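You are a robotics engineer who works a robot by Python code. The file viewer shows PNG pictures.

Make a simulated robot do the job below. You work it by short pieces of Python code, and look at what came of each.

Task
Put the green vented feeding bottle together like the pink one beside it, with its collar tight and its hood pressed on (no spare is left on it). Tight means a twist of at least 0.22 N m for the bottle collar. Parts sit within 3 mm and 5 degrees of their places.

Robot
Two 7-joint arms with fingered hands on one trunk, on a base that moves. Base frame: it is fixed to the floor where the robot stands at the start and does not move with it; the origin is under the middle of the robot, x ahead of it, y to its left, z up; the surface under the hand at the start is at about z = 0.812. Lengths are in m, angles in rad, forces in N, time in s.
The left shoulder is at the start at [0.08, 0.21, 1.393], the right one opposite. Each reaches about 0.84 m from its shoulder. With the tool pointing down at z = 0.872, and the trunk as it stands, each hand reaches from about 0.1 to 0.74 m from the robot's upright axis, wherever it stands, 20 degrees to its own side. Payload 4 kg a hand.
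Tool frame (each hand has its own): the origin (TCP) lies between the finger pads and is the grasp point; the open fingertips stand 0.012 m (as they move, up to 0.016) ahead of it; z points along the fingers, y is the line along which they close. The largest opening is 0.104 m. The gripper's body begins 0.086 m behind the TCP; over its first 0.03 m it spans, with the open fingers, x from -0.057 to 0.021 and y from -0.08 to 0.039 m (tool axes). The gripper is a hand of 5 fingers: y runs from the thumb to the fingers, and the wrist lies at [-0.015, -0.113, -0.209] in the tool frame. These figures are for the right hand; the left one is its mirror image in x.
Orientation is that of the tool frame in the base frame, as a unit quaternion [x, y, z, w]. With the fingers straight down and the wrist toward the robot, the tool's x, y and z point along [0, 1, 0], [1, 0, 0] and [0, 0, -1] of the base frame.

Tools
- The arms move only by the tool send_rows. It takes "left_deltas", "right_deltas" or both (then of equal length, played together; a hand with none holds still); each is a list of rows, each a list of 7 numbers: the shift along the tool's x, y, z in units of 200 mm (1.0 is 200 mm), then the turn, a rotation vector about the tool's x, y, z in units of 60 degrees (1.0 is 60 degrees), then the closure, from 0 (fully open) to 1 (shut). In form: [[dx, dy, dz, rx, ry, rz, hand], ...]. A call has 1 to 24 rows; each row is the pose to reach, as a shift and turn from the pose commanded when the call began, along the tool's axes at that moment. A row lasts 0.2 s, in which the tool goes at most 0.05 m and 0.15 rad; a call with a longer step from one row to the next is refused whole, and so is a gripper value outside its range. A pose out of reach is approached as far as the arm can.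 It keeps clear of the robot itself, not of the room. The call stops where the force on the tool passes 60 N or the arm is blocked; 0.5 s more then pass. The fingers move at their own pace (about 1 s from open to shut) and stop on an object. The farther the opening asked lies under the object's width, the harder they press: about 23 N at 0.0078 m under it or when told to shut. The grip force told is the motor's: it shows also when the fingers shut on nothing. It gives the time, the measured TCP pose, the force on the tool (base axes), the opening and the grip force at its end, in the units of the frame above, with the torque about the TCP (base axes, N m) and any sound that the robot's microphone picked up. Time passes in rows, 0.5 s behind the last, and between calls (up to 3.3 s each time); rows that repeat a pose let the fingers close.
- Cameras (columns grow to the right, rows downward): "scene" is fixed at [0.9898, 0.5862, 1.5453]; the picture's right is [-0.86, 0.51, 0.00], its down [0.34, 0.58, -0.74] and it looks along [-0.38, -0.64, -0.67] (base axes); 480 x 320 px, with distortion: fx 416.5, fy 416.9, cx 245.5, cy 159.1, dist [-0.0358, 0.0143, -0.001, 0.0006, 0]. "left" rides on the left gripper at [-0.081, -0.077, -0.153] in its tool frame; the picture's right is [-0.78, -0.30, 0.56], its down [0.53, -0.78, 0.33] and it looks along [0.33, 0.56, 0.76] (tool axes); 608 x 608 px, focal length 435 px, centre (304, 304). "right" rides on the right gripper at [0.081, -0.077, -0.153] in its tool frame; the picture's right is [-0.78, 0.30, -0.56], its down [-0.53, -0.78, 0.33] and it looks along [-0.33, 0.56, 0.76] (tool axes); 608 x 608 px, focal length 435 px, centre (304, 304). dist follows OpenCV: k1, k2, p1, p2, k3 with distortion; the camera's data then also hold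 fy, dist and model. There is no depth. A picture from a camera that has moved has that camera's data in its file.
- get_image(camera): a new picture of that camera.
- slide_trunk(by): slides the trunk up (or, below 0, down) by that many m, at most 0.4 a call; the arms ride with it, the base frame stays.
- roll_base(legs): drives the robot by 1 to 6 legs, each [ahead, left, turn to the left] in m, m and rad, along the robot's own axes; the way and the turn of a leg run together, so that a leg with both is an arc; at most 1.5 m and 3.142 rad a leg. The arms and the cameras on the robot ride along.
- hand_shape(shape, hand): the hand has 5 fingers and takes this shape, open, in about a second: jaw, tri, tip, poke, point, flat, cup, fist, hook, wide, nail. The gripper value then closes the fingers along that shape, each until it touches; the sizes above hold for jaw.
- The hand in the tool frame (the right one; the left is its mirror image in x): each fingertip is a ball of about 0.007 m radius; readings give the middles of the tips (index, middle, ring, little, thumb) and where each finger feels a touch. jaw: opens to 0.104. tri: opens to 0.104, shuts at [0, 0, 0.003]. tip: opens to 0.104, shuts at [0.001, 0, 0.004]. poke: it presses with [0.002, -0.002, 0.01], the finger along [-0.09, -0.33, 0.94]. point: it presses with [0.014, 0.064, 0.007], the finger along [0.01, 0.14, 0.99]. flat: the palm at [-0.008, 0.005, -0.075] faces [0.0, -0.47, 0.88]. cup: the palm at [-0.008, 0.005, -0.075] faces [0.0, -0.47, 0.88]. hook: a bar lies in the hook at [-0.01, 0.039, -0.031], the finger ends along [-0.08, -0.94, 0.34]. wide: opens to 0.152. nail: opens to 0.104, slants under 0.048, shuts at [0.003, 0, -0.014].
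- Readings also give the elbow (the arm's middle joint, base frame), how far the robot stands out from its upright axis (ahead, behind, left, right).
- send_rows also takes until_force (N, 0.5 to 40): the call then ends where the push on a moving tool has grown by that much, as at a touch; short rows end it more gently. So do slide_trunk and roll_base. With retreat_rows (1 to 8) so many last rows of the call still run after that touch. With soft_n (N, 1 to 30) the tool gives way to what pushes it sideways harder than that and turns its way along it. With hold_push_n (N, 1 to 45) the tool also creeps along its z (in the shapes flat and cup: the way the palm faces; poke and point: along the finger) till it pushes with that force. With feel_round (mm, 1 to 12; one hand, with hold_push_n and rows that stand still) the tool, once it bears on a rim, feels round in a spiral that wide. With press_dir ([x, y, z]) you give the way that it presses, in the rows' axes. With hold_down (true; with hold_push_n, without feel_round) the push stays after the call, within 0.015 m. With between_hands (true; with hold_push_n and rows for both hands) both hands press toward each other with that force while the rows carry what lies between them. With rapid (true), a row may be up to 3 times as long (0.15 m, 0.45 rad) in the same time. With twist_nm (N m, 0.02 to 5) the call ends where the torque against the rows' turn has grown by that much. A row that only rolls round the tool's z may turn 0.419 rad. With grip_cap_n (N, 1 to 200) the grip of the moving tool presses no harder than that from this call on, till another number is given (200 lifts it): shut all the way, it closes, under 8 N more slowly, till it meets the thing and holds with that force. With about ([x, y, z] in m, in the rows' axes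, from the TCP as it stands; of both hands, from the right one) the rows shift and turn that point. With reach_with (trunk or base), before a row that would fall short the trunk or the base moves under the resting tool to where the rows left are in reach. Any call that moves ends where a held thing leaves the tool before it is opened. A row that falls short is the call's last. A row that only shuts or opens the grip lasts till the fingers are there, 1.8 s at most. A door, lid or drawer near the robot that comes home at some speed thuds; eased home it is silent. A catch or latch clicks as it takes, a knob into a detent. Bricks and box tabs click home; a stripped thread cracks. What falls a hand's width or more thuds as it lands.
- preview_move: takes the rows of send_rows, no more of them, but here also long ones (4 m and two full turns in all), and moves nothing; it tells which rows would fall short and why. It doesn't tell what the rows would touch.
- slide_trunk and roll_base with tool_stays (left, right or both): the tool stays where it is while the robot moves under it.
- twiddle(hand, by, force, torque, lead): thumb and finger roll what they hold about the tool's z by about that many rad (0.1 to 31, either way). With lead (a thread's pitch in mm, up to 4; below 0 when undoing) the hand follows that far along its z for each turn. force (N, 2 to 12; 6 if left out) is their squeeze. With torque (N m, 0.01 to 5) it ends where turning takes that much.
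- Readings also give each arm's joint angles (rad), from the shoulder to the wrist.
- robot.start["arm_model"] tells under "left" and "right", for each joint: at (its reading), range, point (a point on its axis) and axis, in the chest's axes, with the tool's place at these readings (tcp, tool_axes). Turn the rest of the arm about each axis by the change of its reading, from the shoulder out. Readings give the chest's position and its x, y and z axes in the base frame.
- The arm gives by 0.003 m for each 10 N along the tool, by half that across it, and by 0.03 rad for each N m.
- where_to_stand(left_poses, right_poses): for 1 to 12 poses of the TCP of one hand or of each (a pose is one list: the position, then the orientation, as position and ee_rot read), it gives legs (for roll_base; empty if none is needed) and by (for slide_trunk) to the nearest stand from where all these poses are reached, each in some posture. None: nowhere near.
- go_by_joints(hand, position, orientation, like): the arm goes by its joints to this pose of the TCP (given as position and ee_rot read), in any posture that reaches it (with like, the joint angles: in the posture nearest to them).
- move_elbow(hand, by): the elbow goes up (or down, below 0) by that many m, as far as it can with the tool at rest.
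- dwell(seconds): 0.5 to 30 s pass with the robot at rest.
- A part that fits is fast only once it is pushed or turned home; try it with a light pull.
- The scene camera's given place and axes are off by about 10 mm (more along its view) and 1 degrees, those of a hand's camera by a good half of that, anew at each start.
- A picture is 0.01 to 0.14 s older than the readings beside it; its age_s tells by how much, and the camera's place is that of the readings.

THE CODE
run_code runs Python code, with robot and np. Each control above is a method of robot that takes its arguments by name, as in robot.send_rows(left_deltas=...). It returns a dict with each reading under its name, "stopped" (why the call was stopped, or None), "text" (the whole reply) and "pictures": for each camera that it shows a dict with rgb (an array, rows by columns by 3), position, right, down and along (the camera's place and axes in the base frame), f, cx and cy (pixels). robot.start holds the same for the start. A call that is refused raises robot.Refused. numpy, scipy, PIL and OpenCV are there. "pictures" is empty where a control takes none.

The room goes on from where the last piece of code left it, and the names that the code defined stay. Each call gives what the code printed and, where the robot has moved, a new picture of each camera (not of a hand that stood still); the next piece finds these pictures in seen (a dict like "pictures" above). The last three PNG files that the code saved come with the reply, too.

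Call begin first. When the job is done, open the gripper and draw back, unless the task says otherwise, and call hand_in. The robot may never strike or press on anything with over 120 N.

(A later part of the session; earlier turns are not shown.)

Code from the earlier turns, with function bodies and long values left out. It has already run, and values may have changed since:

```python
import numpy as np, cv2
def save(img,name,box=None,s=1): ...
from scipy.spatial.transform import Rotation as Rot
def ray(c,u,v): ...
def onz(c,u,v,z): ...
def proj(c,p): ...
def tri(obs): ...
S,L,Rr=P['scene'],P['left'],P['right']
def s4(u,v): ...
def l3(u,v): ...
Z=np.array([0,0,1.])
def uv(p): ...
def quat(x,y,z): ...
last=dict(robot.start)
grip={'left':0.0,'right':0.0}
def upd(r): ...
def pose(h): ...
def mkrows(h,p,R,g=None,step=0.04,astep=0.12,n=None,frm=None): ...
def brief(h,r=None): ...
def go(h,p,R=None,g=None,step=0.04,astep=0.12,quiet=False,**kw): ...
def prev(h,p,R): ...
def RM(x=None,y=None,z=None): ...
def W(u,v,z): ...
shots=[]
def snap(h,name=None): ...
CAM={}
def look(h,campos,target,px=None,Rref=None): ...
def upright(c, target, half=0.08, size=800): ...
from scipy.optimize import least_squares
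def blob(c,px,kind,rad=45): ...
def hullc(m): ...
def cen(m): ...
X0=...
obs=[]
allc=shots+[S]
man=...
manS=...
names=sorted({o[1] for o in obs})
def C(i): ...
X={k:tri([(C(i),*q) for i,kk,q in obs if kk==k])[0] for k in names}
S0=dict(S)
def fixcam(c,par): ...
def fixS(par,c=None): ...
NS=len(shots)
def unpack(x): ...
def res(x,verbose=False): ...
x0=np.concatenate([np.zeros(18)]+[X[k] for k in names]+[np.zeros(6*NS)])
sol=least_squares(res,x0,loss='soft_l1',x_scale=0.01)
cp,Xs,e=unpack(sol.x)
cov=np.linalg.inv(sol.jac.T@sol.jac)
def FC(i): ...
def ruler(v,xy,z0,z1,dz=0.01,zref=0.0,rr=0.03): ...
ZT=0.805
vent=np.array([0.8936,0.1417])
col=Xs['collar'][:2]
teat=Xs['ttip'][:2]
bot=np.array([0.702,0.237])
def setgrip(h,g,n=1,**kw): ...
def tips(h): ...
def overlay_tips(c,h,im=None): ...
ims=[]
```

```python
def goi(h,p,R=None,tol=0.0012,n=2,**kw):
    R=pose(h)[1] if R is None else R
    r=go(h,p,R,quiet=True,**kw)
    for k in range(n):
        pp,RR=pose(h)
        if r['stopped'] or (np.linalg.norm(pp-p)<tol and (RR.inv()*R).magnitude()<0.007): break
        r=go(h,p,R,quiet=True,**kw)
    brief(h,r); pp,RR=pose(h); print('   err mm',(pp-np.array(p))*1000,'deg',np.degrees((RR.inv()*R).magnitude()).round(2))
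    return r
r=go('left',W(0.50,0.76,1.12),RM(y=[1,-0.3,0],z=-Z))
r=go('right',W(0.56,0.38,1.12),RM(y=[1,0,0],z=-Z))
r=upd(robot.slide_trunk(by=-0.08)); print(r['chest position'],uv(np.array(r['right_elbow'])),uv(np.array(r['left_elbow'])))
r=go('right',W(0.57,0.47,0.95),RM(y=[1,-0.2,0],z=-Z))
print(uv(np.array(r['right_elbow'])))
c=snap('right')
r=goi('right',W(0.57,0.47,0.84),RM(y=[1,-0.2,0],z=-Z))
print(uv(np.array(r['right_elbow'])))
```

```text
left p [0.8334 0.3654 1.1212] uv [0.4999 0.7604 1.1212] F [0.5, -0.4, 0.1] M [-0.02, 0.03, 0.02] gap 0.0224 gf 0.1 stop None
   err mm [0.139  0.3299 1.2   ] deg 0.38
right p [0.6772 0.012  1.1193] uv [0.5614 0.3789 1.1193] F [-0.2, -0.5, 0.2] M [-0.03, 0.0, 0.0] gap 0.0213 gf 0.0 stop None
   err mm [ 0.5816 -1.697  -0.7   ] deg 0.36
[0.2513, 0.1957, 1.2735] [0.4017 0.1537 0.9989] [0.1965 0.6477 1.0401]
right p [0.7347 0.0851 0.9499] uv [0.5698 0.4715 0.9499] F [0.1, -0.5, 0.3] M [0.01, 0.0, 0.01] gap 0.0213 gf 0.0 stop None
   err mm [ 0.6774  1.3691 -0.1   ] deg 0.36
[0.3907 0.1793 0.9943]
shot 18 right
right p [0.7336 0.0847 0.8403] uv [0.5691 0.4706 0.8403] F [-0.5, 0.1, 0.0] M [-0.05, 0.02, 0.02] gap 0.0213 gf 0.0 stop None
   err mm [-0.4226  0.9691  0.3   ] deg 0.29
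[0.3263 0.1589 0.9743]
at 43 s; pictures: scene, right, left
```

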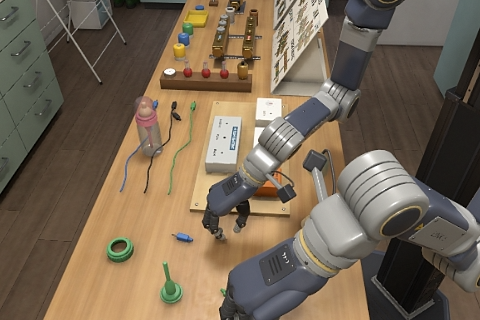

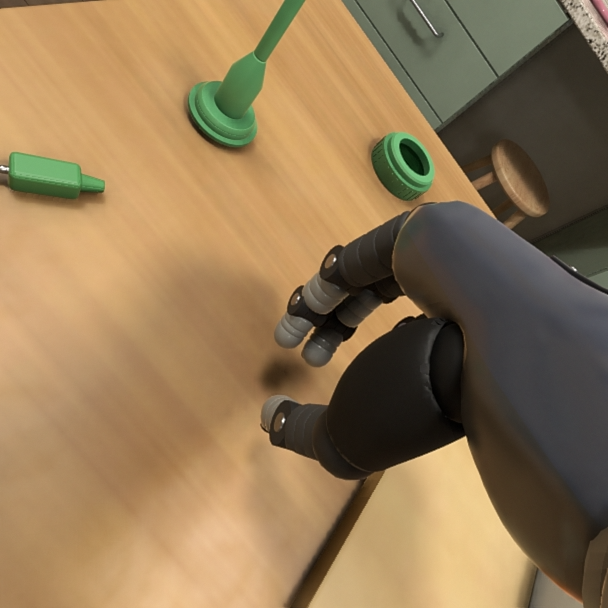

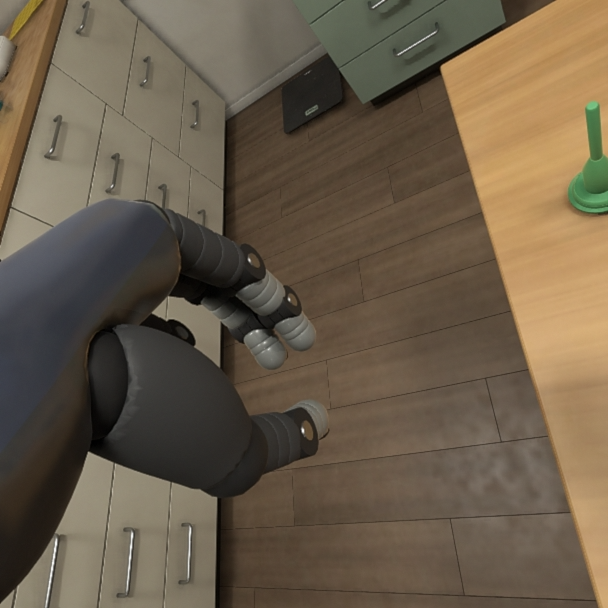

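```python
c=snap('right')
p,R=pose('right')
r=go('right',p-Z*0.032,R,step=0.0015,until_force=2.0)
print(r['text']); print(tips('right'))
c=snap('right')
r=upd(robot.dwell(seconds=1)); brief('right'); print(tips('right')[:,2]-0.007)
r=go('right',p+Z*0.05,R)
```

```text
shot 19 right
right p [0.7338 0.0849 0.8117] uv [0.5692 0.4709 0.8117] F [0.1, -0.1, 1.7] M [-0.03, 0.01, 0.03] gap 0.021 gf 0.1 stop stopped in row 22 (right hand): the force on the tool changed by as much as was asked; the commanded pose now lies on the row's line, as far along as the tool got
   err mm [0.2 0.2 3.4] deg 0.14
time: 47.8
left_position: [0.8333, 0.3661, 1.0409]
left_ee_rot: [0.802, 0.598, -0.001, -0.003]
left_ft_force: [-0.1, 0.0, 0.2]
left_moment: [-0.03, -0.02, 0.03]
left_finger_gap: 0.0224
left_finger_force: 0.0
left_shape: tri
left_fingertips: [[-0.008, 0.0168, 0.0036], [0.0091, 0.0175, 0.0036], [0.0245, -0.0069, -0.056], [0.0366, -0.0075, -0.062], [-0.0003, -0.0193, 0.003]]
left_joint angles: [0.129, 0.747, -0.159, 1.559, 0.262, -1.66, -0.155]
left_elbow: [0.5176, 0.4362, 1.0401]
right_position: [0.7338, 0.0849, 0.8117]
right_ee_rot: [0.774, 0.634, 0.002, -0.002]
right_ft_force: [0.1, -0.1, 1.7]
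right_moment: [-0.03, 0.01, 0.03]
right_finger_gap: 0.021
right_finger_force: 0.1
right_shape: tri
right_fingertips: [[0.0086, 0.018, 0.0039], [-0.0088, 0.0171, 0.0042], [-0.0248, -0.006, -0.0564], [-0.0366, -0.0075, -0.062], [0.0001, -0.0181, 0.0039]]
right_touch: [-, [-0.0128, 0.0157, 0.0125], -, -, [0.0044, -0.0214, 0.0119]]
right_joint angles: [0.398, 0.15, -0.846, 1.567, -0.293, -1.152, 0.719]
right_elbow: [0.352, -0.0393, 0.9743]
right joints allow a turn about the tool's z of: [2.443, -3.491]
trunk travel left (down, up): [-0.648, 0.192]
robot x, y, heading: [0.2464, 0.1945, -0.0]
stands out: [0.644, 0.27, 0.287, 0.297]
chest position: [0.2511, 0.1962, 1.2735]
chest axes: [[1.0, -0.0034, -0.0023], [0.0034, 1.0, -0.0002], [0.0023, 0.0002, 1.0]]
stopped in row 22 (right hand): the force on the tool changed by as much as was asked; the commanded pose now lies on the row's line, as far along as the tool got
[[0.7531 0.0898 0.8078]
 [0.7488 0.0729 0.8074]
 [0.723  0.0615 0.868 ]
 [0.7192 0.0501 0.8735]
 [0.7161 0.0886 0.8078]]
shot 20 right
right p [0.7341 0.0844 0.8117] uv [0.5697 0.4706 0.8117] F [0.1, 0.4, 2.0] M [0.03, 0.02, 0.02] gap 0.0212 gf 0.1 stop None
[0.8008 0.8004 0.861  0.8665 0.8008]
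right p [0.7349 0.0841 0.8896] uv [0.5705 0.4708 0.8896] F [0.6, 0.7, 0.2] M [0.01, 0.01, 0.01] gap 0.0209 gf 0.0 stop None
   err mm [ 1.3 -0.6 -0.7] deg 0.14
at 50 s; pictures: scene, right
```

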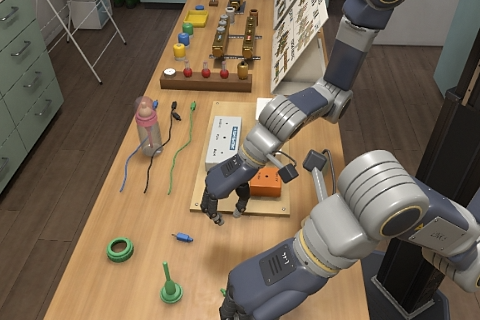

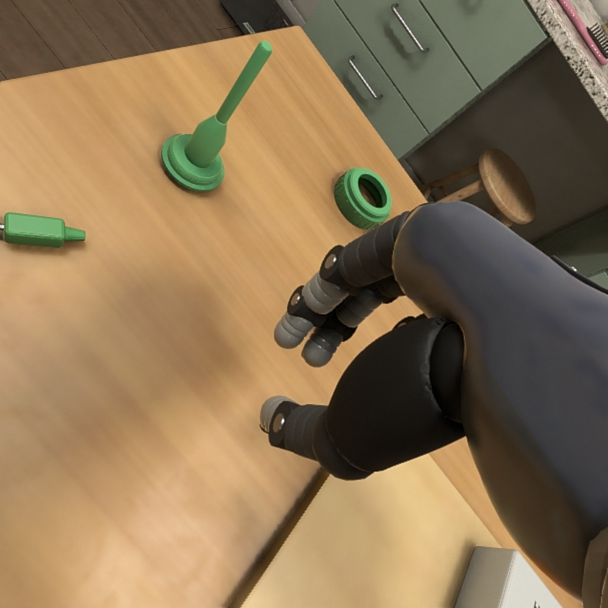

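```python
c=snap('right')
ZT=0.8005
for i in range(14,len(shots)):
    c=FC(i)
    for k,kind in [('gplug','green'),('collar','green')]:
        q=proj(c,Xs[k])[0]; m=blob(c,q,kind,15)
        if m is None or (k=='gplug' and i>=18): continue
        if k=='collar' and i in (18,20): continue
        obs.append((i,k,hullc(m) if k=='collar' else cen(m)))
    q=proj(c,np.r_[vent,0.835])[0]; m=blob(c,q,'green',35)
    if m is not None:
        a,b=proj(c,[np.r_[vent,0.80],np.r_[vent,0.908]]); ee=(b-a)/np.linalg.norm(b-a)
        pts=np.argwhere(m)[:,::-1]; s=pts@ee; D=np.linalg.norm(Xs['vtip']-c['position']); rr=0.003*435/D
        obs.append((i,'vtip',pts[s>s.max()-2*rr+0.5].mean(0)))
obs+=[(14,'c1',np.array([323.5,177.])),(21,'c1',np.array([301.,26.5]))]
print([(o[0],o[1]) for o in obs if o[0]!='S' and o[0]>=14])
NS=len(shots)
def res2(x):
    cp_,Xs_,e_=unpack(x)
    return np.r_[res(x),(Xs_['c1'][2]-ZT)/0.001,(Xs_['c0'][2]-ZT)/0.002,(Xs_['collar'][2]-ZT-0.0095)/0.0007]
x0=np.concatenate([sol.x[:18+3*len(names)],np.zeros(6*NS)])
sol=least_squares(res2,x0,loss='soft_l1',x_scale=0.01)
cp,Xs,e=unpack(sol.x); res(sol.x,True); print(cp)
for k in names: print(k,Xs[k],sum(o[1]==k for o in obs))
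vent=Xs['vtip'][:2]; col=Xs['collar'][:2]; teat=Xs['ttip'][:2]
save(np.hstack([ruler(upright(FC(i),np.r_[vent,ZT+0.05],0.065,700),vent,0,0.11,zref=ZT) for i in [19,21]]),'a.png')
save(np.hstack([ruler(upright(FC(i),np.r_[col,ZT+0.01],0.045,600),col,0,0.03,zref=ZT) for i in [19,16]]),'b.png')
```

```text
shot 21 right
[(14, 'gplug'), (14, 'collar'), (14, 'vtip'), (15, 'collar'), (15, 'vtip'), (16, 'gplug'), (16, 'collar'), (16, 'vtip'), (17, 'collar'), (17, 'vtip'), (18, 'vtip'), (19, 'collar'), (21, 'collar'), (21, 'vtip'), (14, 'c1'), (21, 'c1')]
0 vtip [0.6648 1.8491]
6 gplug [0.7173 2.4451]
10 gplug [0.166  3.2692]
10 vtip [ 0.9624 -1.4089]
11 gplug [ 1.7922 -0.7293]
{'left': array([-0.0016,  0.0001,  0.007 ,  0.0055,  0.0063, -0.0009]), 'right': array([-0.0038, -0.004 , -0.0011, -0.0095, -0.004 ,  0.0077]), 'scene': array([-0.0055, -0.0027,  0.0038,  0.0028,  0.006 ,  0.0096])}
bath [ 0.6337 -0.1392  0.8503] 3
blue [0.8168 0.0296 0.8084] 10
c0 [0.6217 0.4241 0.8012] 2
c1 [1.1351 0.0856 0.8001] 9
collar [ 0.9496 -0.0073  0.8105] 17
gplug [0.7975 0.2003 0.806 ] 11
nurs [ 0.5649 -0.2421  0.8509] 5
pump [ 0.5991 -0.1907  0.8514] 4
s1 [ 0.7533 -0.0411  0.8142] 10
s2 [0.5825 0.072  0.815 ] 4
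ttip [0.5491 0.1347 0.8434] 4
vtip [0.893  0.1406 0.9072] 16
at 50 s; pictures: a.png, b.png
```

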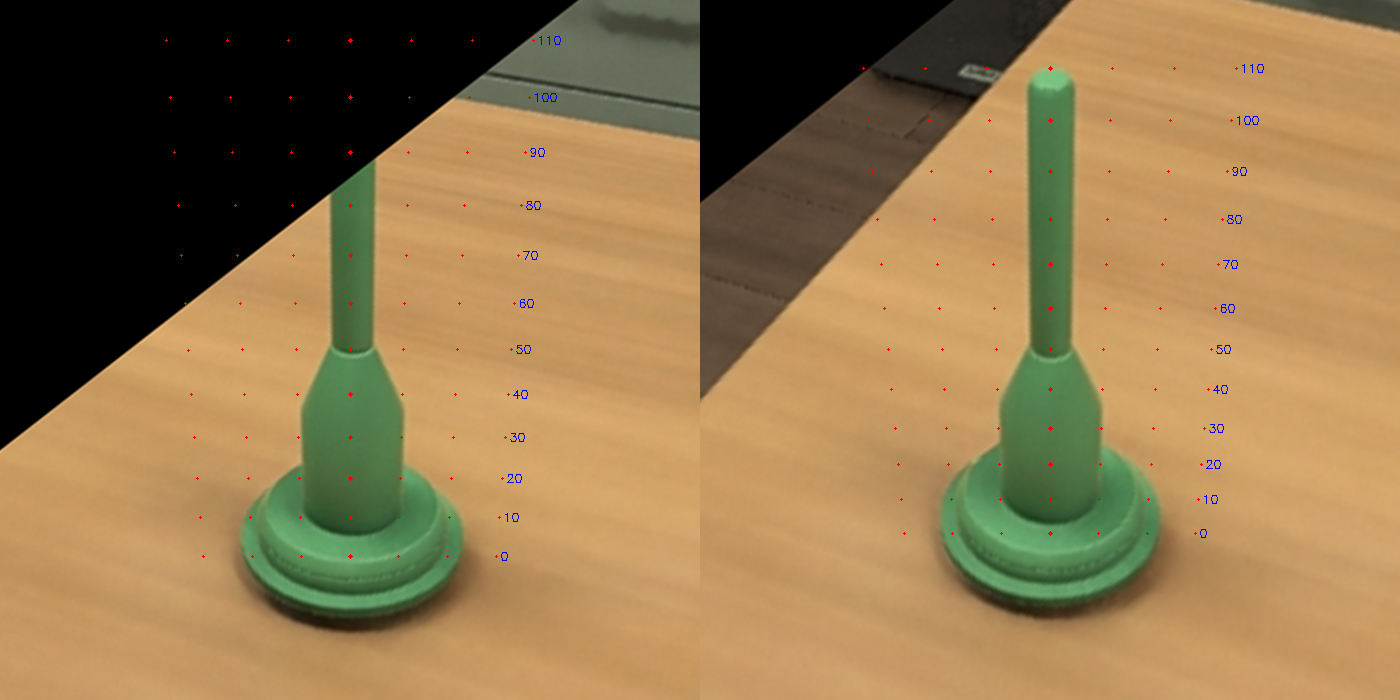

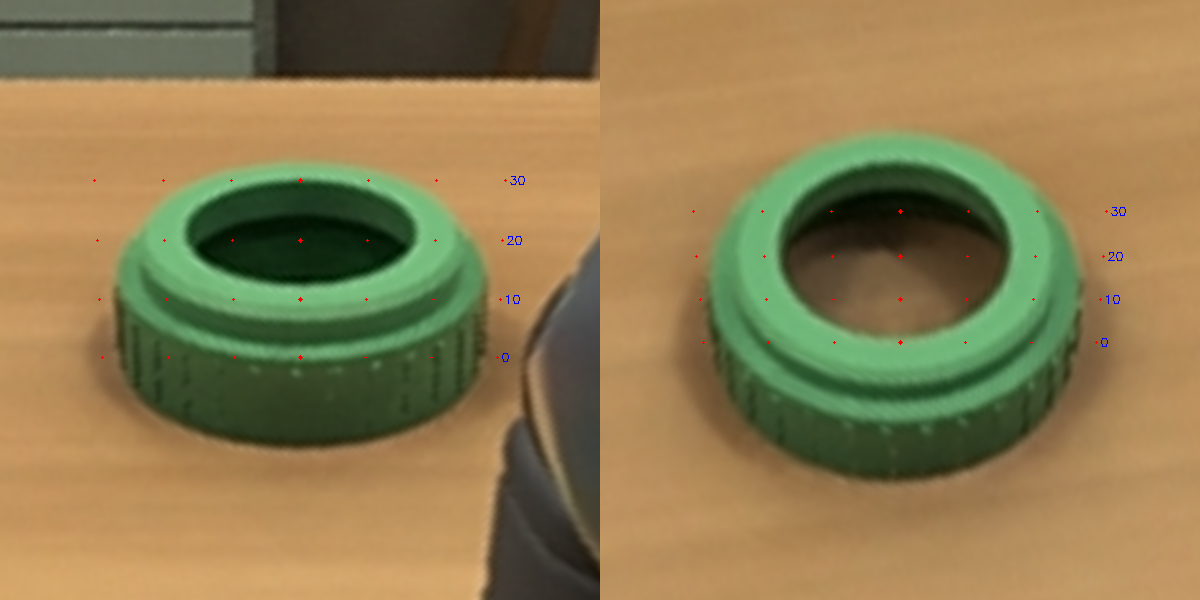

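```python
r=go('right',W(0.57,0.45,0.99))
r=go('right',W(0.60,0.30,0.99),RM(y=[1,0.45,0],z=-Z)); print(uv(np.array(r['right_elbow'])))
RL=RM(y=[1,-0.4,0],z=-Z)
print(prev('left',np.r_[vent,0.837],RL))
r=goi('left',np.r_[vent,0.96],RL,g=0.5)
snap('left')
r=goi('left',np.r_[vent,0.875],RL,step=0.015)
snap('left'); snap('right')
print(r['left_elbow'],r['left_joint angles'])
def two(ids,target,half,size=700,fn=None):
    out=[]
    for i in ids:
        v=upright(FC(i),target,half,size)
        out.append(fn(v) if fn else v['rgb'])
    return np.hstack(out)
n=len(shots)
save(two([n-2,n-1],np.r_[vent,ZT+0.07],0.08,fn=lambda v:overlay_tips(v,'left',ruler(v,vent,0,0.11,zref=ZT))),'a.png')
```

```text
right p [0.7201 0.0696 0.9906] uv [0.566  0.4506 0.9906] F [0.5, -0.2, 0.4] M [0.03, -0.02, 0.02] gap 0.0209 gf 0.0 stop None
   err mm [-3.0298  2.6425  0.6   ] deg 0.14
right p [ 0.6674 -0.0757  0.9912] uv [0.601  0.3    0.9912] F [-0.1, 0.3, -0.5] M [-0.01, -0.01, 0.02] gap 0.0209 gf 0.0 stop None
   err mm [ 0.8059 -0.5177  1.2   ] deg 0.44
[0.3525 0.1299 0.9842]
every row is in reach
left fingertips at the last pose, as now bent (base frame): [[0.906, 0.127, 0.833], [0.913, 0.142, 0.833], [0.896, 0.166, 0.893], [0.899, 0.178, 0.899], [0.876, 0.148, 0.834]]
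left p [0.8931 0.1401 0.9603] uv [0.6727 0.6039 0.9603] F [-0.6, -0.9, -0.5] M [0.02, -0.02, -0.01] gap 0.0507 gf 0.0 stop None
   err mm [ 0.0976 -0.4756  0.3   ] deg 0.23
shot 22 left
left p [0.8925 0.141  0.8751] uv [0.6717 0.6043 0.8751] F [0.1, 0.6, -0.4] M [0.05, -0.03, 0.01] gap 0.0507 gf 0.1 stop None
   err mm [-0.5024  0.4244  0.1   ] deg 0.26
shot 23 left
shot 24 right
[0.5294, 0.3472, 1.0575] [-0.309, 0.838, -0.279, 0.778, 0.112, -0.949, 0.159]
at 58 s; pictures: scene, right, left, a.png
```

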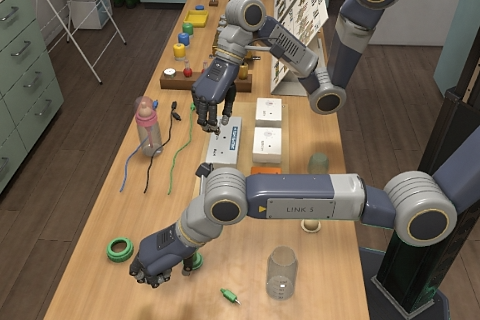

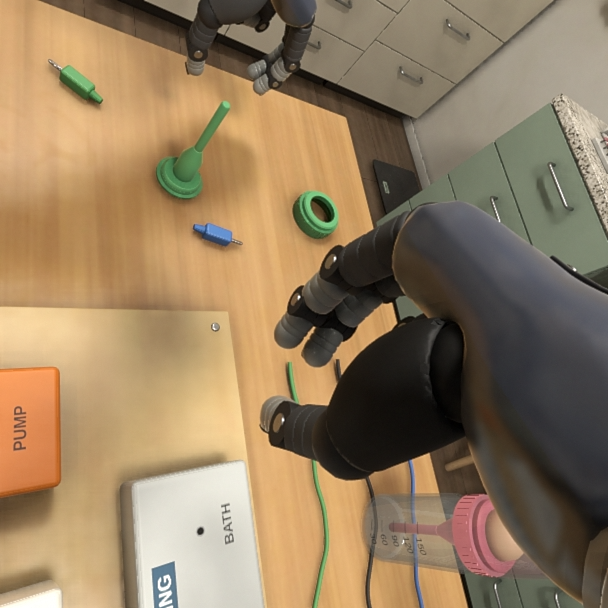

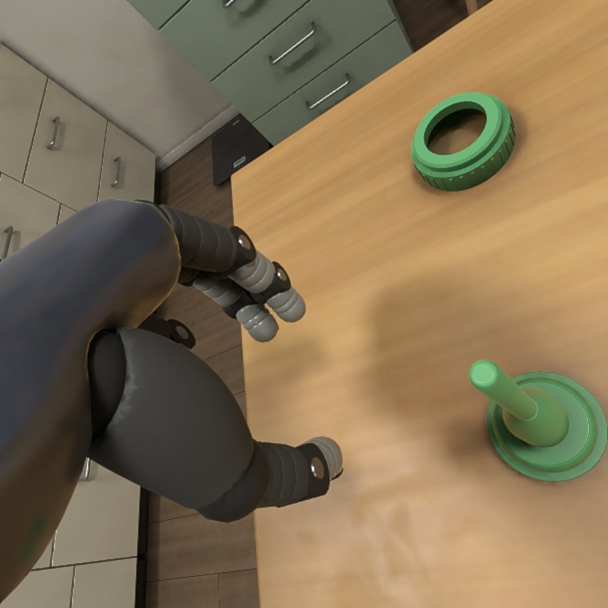

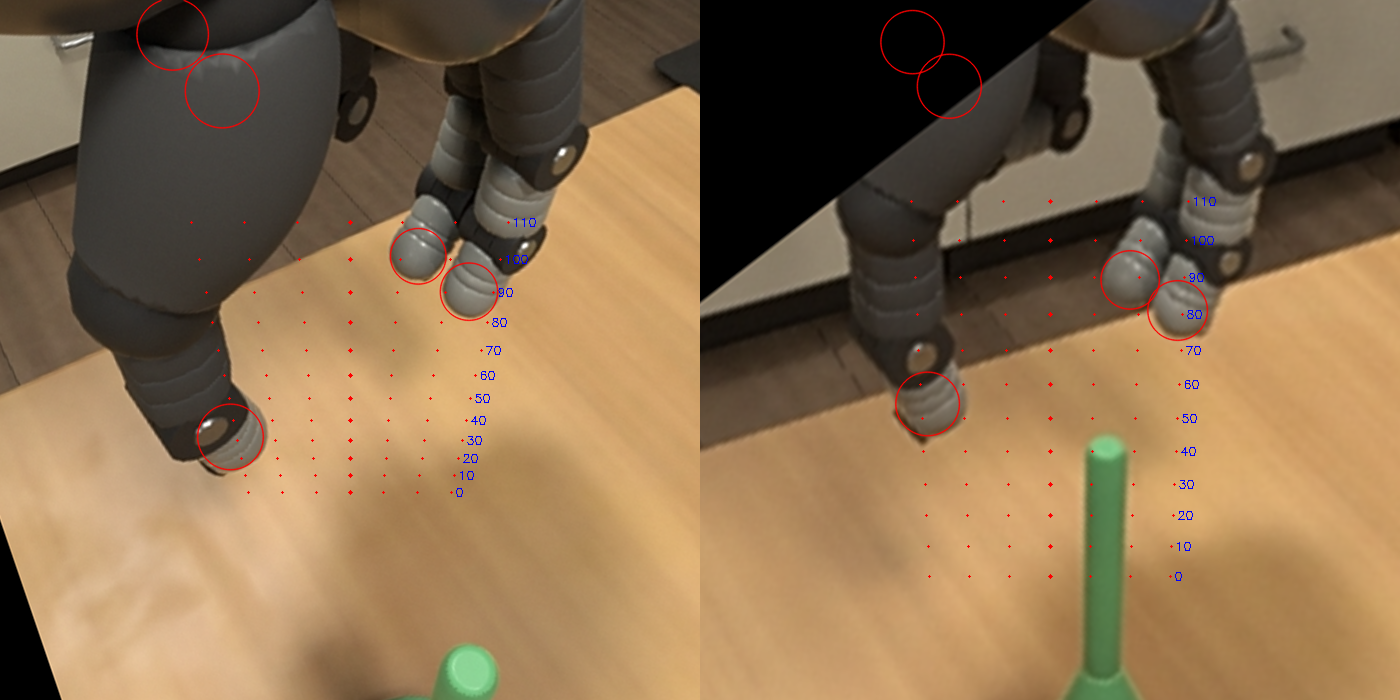

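```python
save(np.hstack([shots[22]['rgb'],shots[23]['rgb']]),'a.png')
print(tri([(FC(23),484,375),(FC(24),226,105)]))
print(onz(FC(23),547,426,ZT+0.003), onz(FC(24),179,176,ZT+0.003))
print(proj(FC(22),np.r_[vent,0.908]),proj(FC(22),np.r_[vent,0.803]))
print(r['text'])
```

```text
(array([0.8251, 0.0923, 0.9079]), [0.0008260753556957905, 0.0008260753556955724])
[0.8236 0.0926 0.8035] [0.8276 0.0942 0.8035]
[[352.582  399.1313]] [[424.7531 423.7025]]
time: 58.3
left_position: [0.8925, 0.141, 0.8751]
left_ee_rot: [0.828, 0.561, 0.001, 0.002]
left_ft_force: [0.1, 0.6, -0.4]
left_moment: [0.05, -0.03, 0.01]
left_finger_gap: 0.0507
left_finger_force: 0.1
left_shape: tri
left_fingertips: [[-0.0079, 0.0331, 0.0042], [0.0084, 0.0327, 0.0039], [0.0245, -0.0069, -0.056], [0.0366, -0.0075, -0.062], [0.0002, -0.034, 0.0031]]
left_joint angles: [-0.309, 0.838, -0.279, 0.778, 0.112, -0.949, 0.159]
left_elbow: [0.5294, 0.3472, 1.0575]
right_position: [0.6675, -0.077, 0.9923]
right_ee_rot: [0.545, 0.838, -0.002, 0.002]
right_ft_force: [0.3, 0.8, -0.5]
right_moment: [0.0, 0.01, -0.01]
right_finger_gap: 0.0209
right_finger_force: 0.0
right_shape: tri
right_fingertips: [[0.0086, 0.018, 0.0039], [-0.0088, 0.0171, 0.0042], [-0.0248, -0.006, -0.0564], [-0.0366, -0.0075, -0.062], [-0.0002, -0.019, 0.0025]]
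right_joint angles: [0.911, 0.323, -0.511, 2.049, 0.614, -1.775, -0.504]
right_elbow: [0.3664, -0.083, 0.9842]
left joints allow a turn about the tool's z of: [0.873, -1.047]
trunk travel left (down, up): [-0.648, 0.192]
robot x, y, heading: [0.2464, 0.1945, -0.0]
stands out: [0.714, 0.27, 0.29, 0.378]
chest position: [0.2502, 0.1958, 1.2737]
chest axes: [[1.0, -0.0034, -0.0025], [0.0034, 1.0, 0.0009], [0.0025, -0.0009, 1.0]]
at 58 s; pictures: a.png
```

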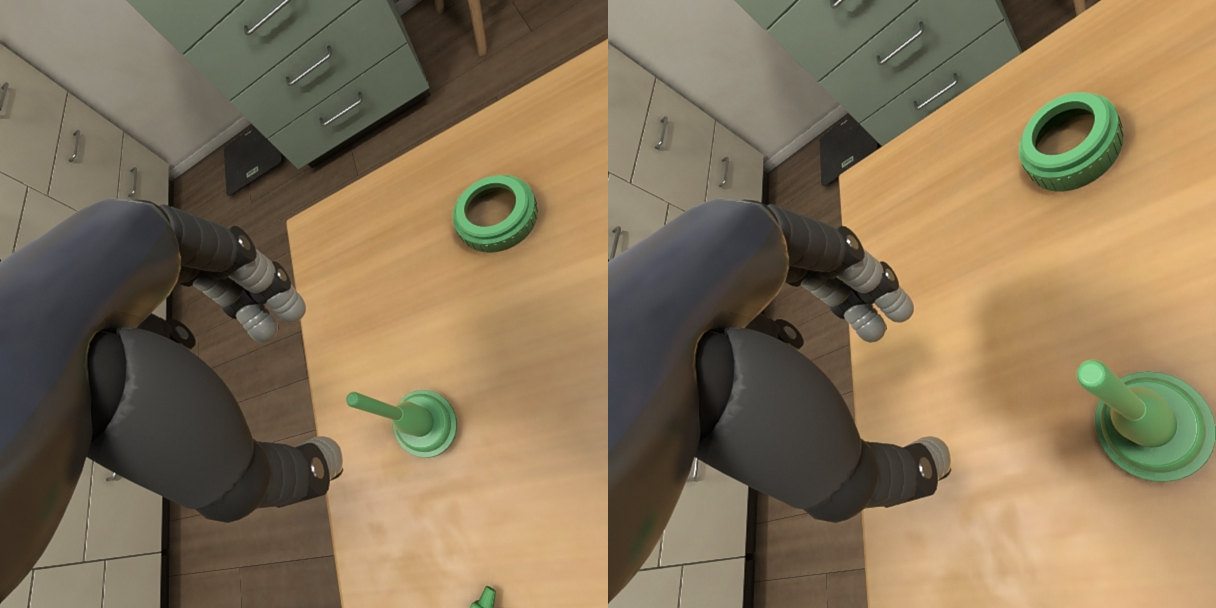

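```python
STD=set(robot.start.keys())|{'taken','left joints allow a turn about the tool\'s z of','right joints allow a turn about the tool\'s z of'}
def upd(r):
    for k,v in r.items():
        if k!='pictures': last[k]=v
        if k not in STD and not k.endswith('_touch'): print('  **',k,':',v)
    for h in ['left','right']:
        if h+'_position' in r:
            last[h+'_touch']=r.get(h+'_touch')
    for ln in r.get('text','').split('\n'):
        if any(w in ln.lower() for w in ['sound','heard','thud','click','crack','microphone']): print('  **',ln)
    return r
def brief(h,r=None):
    r=r or last
    p=np.array(r[h+'_position'])
    print(h,'p',p,'F',r[h+'_ft_force'],'M',r[h+'_moment'],'gap',r[h+'_finger_gap'],'gf',r[h+'_finger_force'],'touch',r.get(h+'_touch'),'stop',r.get('stopped'))
vent=np.array([0.8255,0.0930])
p,R=pose('left')
r=go('left',np.r_[p[:2],0.96],RL,step=0.02)
r=goi('left',np.r_[vent,0.945],RL,step=0.02,g=0.4)
snap('left'); snap('right'); n=len(shots)
a=two([n-2,n-1],np.r_[vent,ZT+0.08],0.09,600,fn=lambda v:overlay_tips(v,'left',ruler(v,vent,0,0.11,zref=ZT)))
r=go('left',np.r_[vent,0.90],RL,step=0.004,until_force=1.5)
snap('left'); snap('right'); n=len(shots)
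b=two([n-2,n-1],np.r_[vent,ZT+0.08],0.09,600,fn=lambda v:overlay_tips(v,'left',ruler(v,vent,0,0.11,zref=ZT)))
save(np.vstack([a,b]),'a.png')
```

```text
left p [0.893  0.1409 0.9605] F [-0.1, -0.6, 0.2] M [0.02, 0.02, -0.02] gap 0.0507 gf 0.0 touch None stop None
   err mm [ 0.5 -0.1  0.5] deg 0.12
left p [0.8257 0.0924 0.9442] F [-0.2, 0.1, 0.0] M [-0.01, 0.01, -0.03] gap 0.0609 gf 0.2 touch None stop None
   err mm [ 0.2 -0.6 -0.8] deg 0.23
shot 25 left
shot 26 right
left p [0.826  0.0933 0.8993] F [0.4, 0.1, -0.9] M [0.01, 0.0, 0.02] gap 0.0609 gf 0.0 touch None stop None
   err mm [ 0.5  0.3 -0.7] deg 0.41
shot 27 left
shot 28 right
at 64 s; pictures: scene, left, a.png
```

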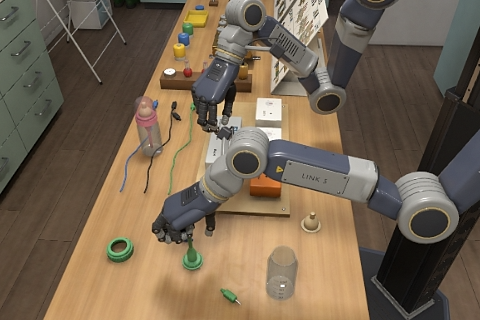

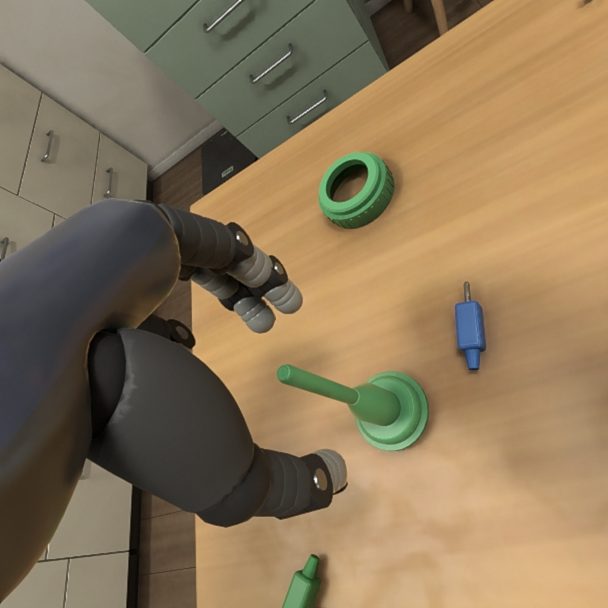

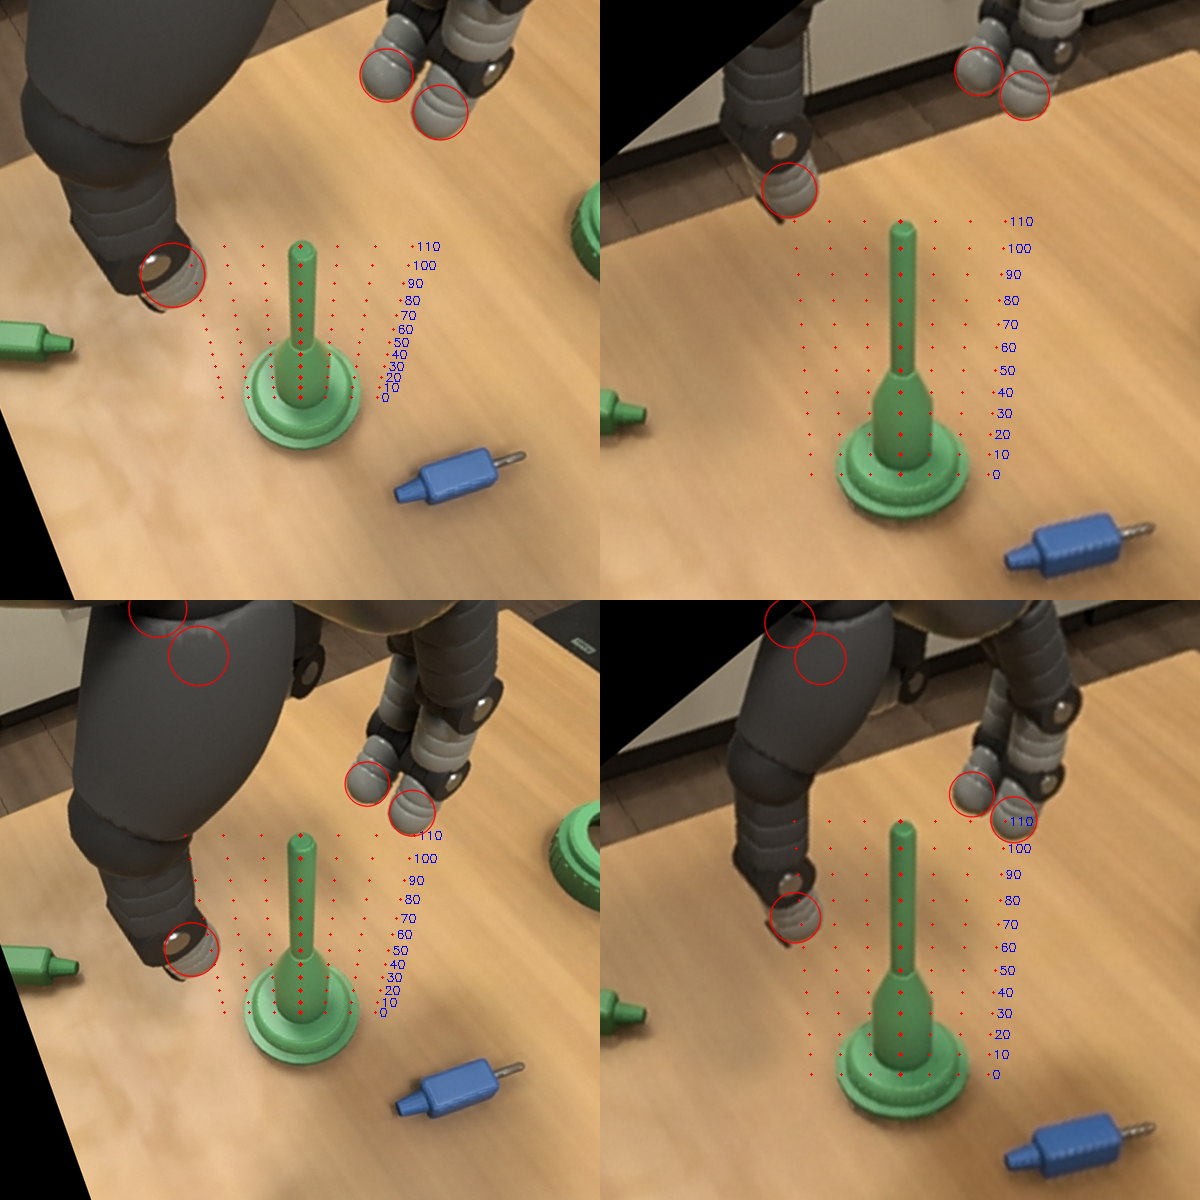

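```python
def ventpx():
    r=robot.get_image(camera='right'); c=r['pictures']['right']
    q=proj(FC(28),np.r_[vent,0.815])[0]
    hsv=cv2.cvtColor(c['rgb'],cv2.COLOR_RGB2HSV).astype(int)
    m=(hsv[...,0]>42)&(hsv[...,0]<85)&(hsv[...,1]>80)
    b=proj(FC(28),np.r_[vent,0.803])[0]
    ys,xs=np.nonzero(m); sel=(np.hypot(xs-b[0],ys-b[1])<40)
    return np.array([xs[sel].mean(),ys[sel].mean(),sel.sum()])
q0=ventpx(); print(q0)
for z in [0.892,0.884,0.876,0.868,0.860,0.852]:
    r=go('left',np.r_[vent,z],RL,step=0.002,until_force=1.5,quiet=True); brief('left')
    q=ventpx(); print(z,q-q0)
    if r['stopped'] or r.get('left_touch') or np.hypot(*(q-q0)[:2])>1.5: break
snap('left'); snap('right'); n=len(shots)
save(two([n-2,n-1],np.r_[vent,ZT+0.07],0.08,700,fn=lambda v:overlay_tips(v,'left',ruler(v,vent,0,0.11,zref=ZT))),'a.png')
```

```text
[ 182.5556  173.5488 1618.    ]
left p [0.8253 0.0927 0.8932] F [0.0, -0.1, -0.1] M [0.0, 0.03, 0.02] gap 0.0609 gf 0.0 touch None stop None
0.892 [ -0.0084  -0.1417 -19.    ]
left p [0.8255 0.0924 0.884 ] F [0.7, -0.4, 0.3] M [-0.01, 0.0, -0.01] gap 0.0609 gf 0.0 touch None stop None
0.884 [-0.0953  0.0838 -4.    ]
left p [0.825  0.0919 0.8746] F [0.6, 0.2, 0.7] M [0.01, 0.01, 0.0] gap 0.0609 gf 0.1 touch None stop None
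0.876 [-0.2974  0.0797 16.    ]
left p [0.8267 0.0948 0.8695] F [0.2, -0.4, 0.9] M [0.01, 0.02, 0.05] gap 0.0609 gf 0.1 touch None stop None
0.868 [-0.2896  0.105  17.    ]
left p [0.8259 0.0919 0.8601] F [0.0, 0.0, 0.1] M [0.02, 0.0, -0.01] gap 0.0609 gf 0.0 touch None stop None
0.86 [-0.2837  0.1866 15.    ]
left p [0.8251 0.0924 0.85  ] F [0.3, -0.1, -1.0] M [0.0, 0.03, 0.0] gap 0.0609 gf 0.0 touch None stop None
0.852 [-0.4166  0.1621 22.    ]
shot 29 left
shot 30 right
at 72 s; pictures: scene, left, a.png
```

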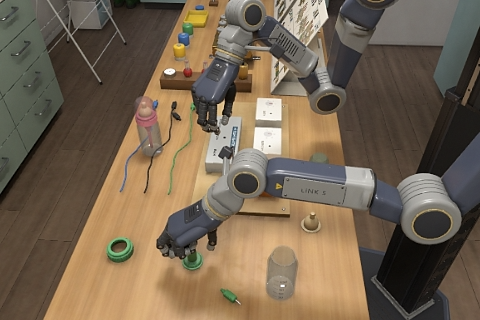

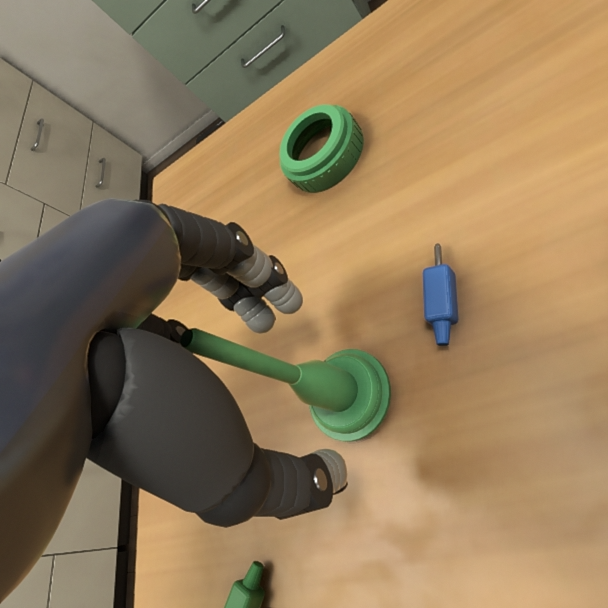

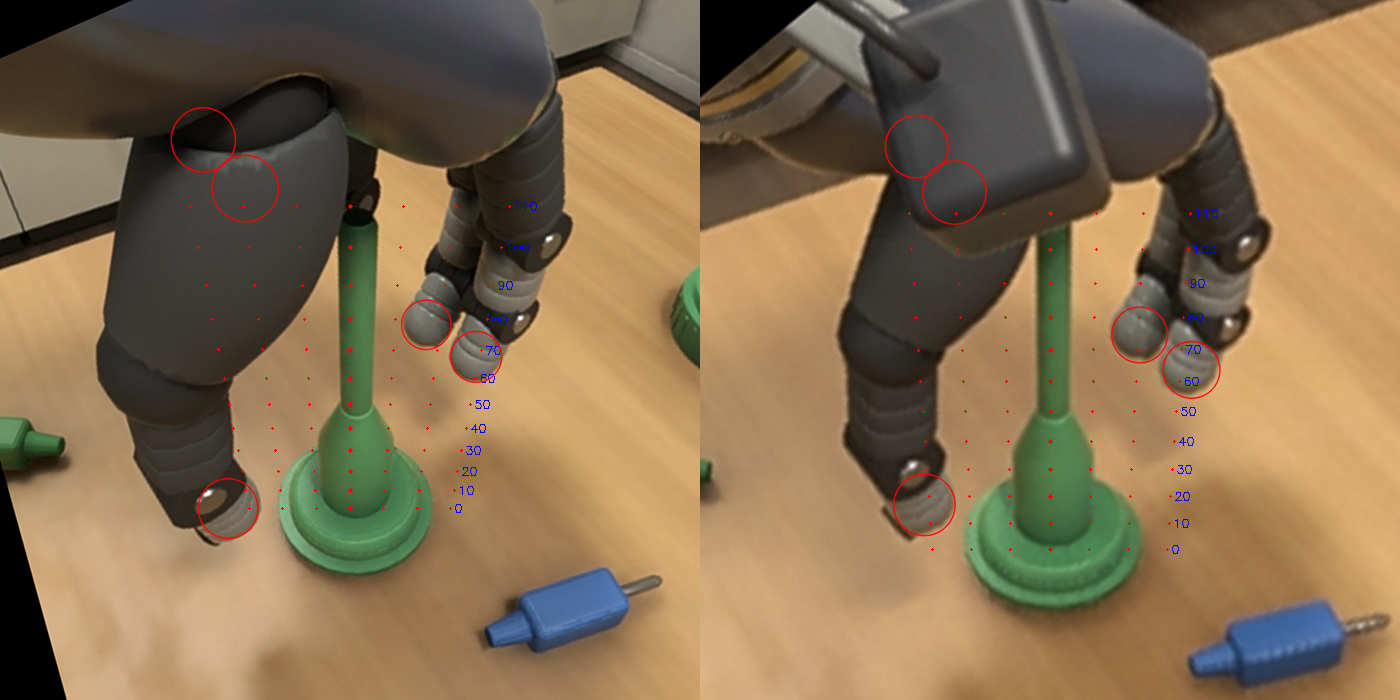

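```python
for z in [0.843,0.8375]:
    r=go('left',np.r_[vent+[0.0003,-0.0003],z],RL,step=0.0015,until_force=1.5,quiet=True); brief('left')
    q=ventpx(); print(z,q-q0)
    if r['stopped'] or r.get('left_touch'): break
r=setgrip('left',0.68,2); brief('left')
snap('left'); snap('right'); n=len(shots)
save(two([n-2,n-1],np.r_[vent,ZT+0.06],0.07,700,fn=lambda v:overlay_tips(v,'left',ruler(v,vent,0,0.11,zref=ZT))),'a.png')
```

```text
left p [0.8256 0.0944 0.844 ] F [0.0, -0.9, -0.5] M [0.01, 0.0, -0.03] gap 0.0609 gf 0.0 touch None stop None
0.843 [-0.6373  0.2435 34.    ]
left p [0.826  0.0924 0.8387] F [-0.1, -1.2, 0.2] M [0.01, -0.01, 0.01] gap 0.0609 gf 0.2 touch None stop None
0.8375 [-0.5142  0.2929 25.    ]
  ** left_mean force : [-0.22, -0.15, 0.08]
  ** right_mean force : [-0.02, -0.23, -0.09]
left p [0.826  0.0925 0.8386] F [0.4, 0.7, 0.1] M [-0.01, -0.03, 0.02] gap 0.0337 gf 0.0 touch None stop None
shot 31 left
shot 32 right
at 76 s; pictures: scene, left, a.png
```

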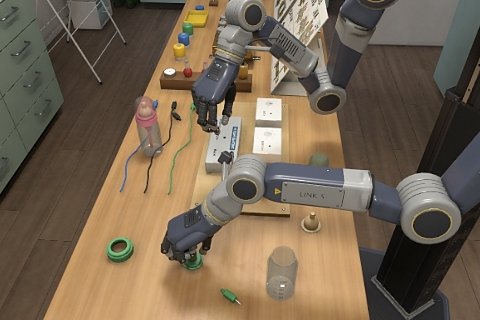

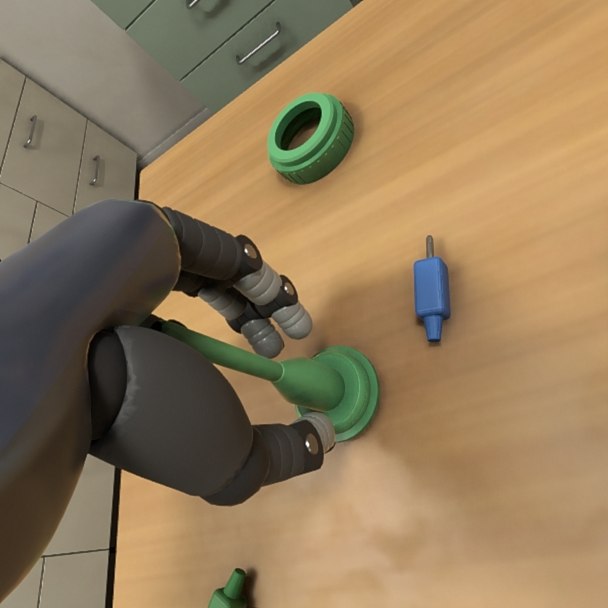

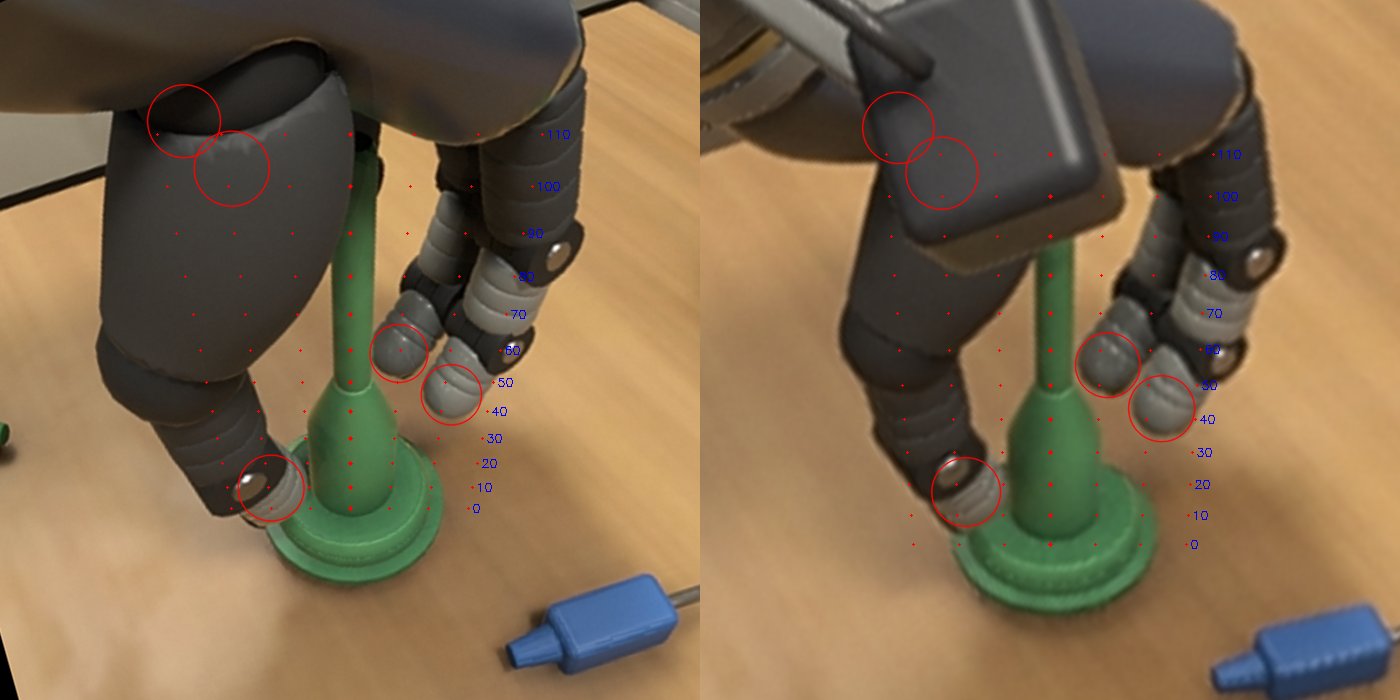

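```python
STD|={'left_mean force ','right_mean force '}
p,R=pose('left')
r=go('left',p-Z*0.002,R,step=0.001,until_force=1.5)
r=setgrip('left',1.0,4,grip_cap_n=7); brief('left'); print(r['left_fingertips'])
pg,Rg=pose('left')
snap('left'); snap('right'); n=len(shots)
a=two([n-2,n-1],np.r_[vent,ZT+0.06],0.07,600,fn=lambda v:overlay_tips(v,'left',ruler(v,vent,0,0.11,zref=ZT)))
r=go('left',pg+Z*0.03,Rg,step=0.008)
snap('left'); snap('right'); n=len(shots)
b=two([n-2,n-1],np.r_[vent,ZT+0.09],0.07,600,fn=lambda v:overlay_tips(v,'left',ruler(v,vent,0,0.11,zref=ZT+0.03)))
save(np.vstack([a,b]),'a.png')
```

```text
left p [0.8252 0.0923 0.8337] F [0.1, 0.9, 0.9] M [-0.02, 0.0, 0.01] gap 0.0335 gf 0.1 touch None stop None
   err mm [-0.8 -0.2 -2.9] deg 0.0
  ** left_mean force : [0.08, -0.13, 0.54]
  ** right_mean force : [-0.01, 0.0, -0.08]
left p [0.8259 0.093  0.8352] F [0.8, -0.6, 0.8] M [-0.01, -0.02, -0.02] gap 0.0098 gf 5.9 touch [[-0.0062, 0.0092, 0.0039], [0.0058, 0.007, 0.0047], None, None, [0.0004, -0.0102, 0.0039]] stop None
[[-0.0096, 0.013, 0.0046], [0.0087, 0.0128, 0.0055], [0.0249, -0.0065, -0.0613], [0.037, -0.0068, -0.066], [-0.0009, -0.0153, 0.0039]]
shot 33 left
shot 34 right
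left p [0.8246 0.0942 0.8646] F [-0.4, -0.4, 0.4] M [-0.01, 0.05, 0.01] gap 0.0102 gf 6.9 touch [[-0.0062, 0.0091, 0.0044], [0.0057, 0.0078, 0.004], None, None, [0.0007, -0.0092, 0.0033]] stop None
   err mm [-1.3  1.2 -0.6] deg 0.11
shot 35 left
shot 36 right
at 80 s; pictures: scene, left, a.png
```

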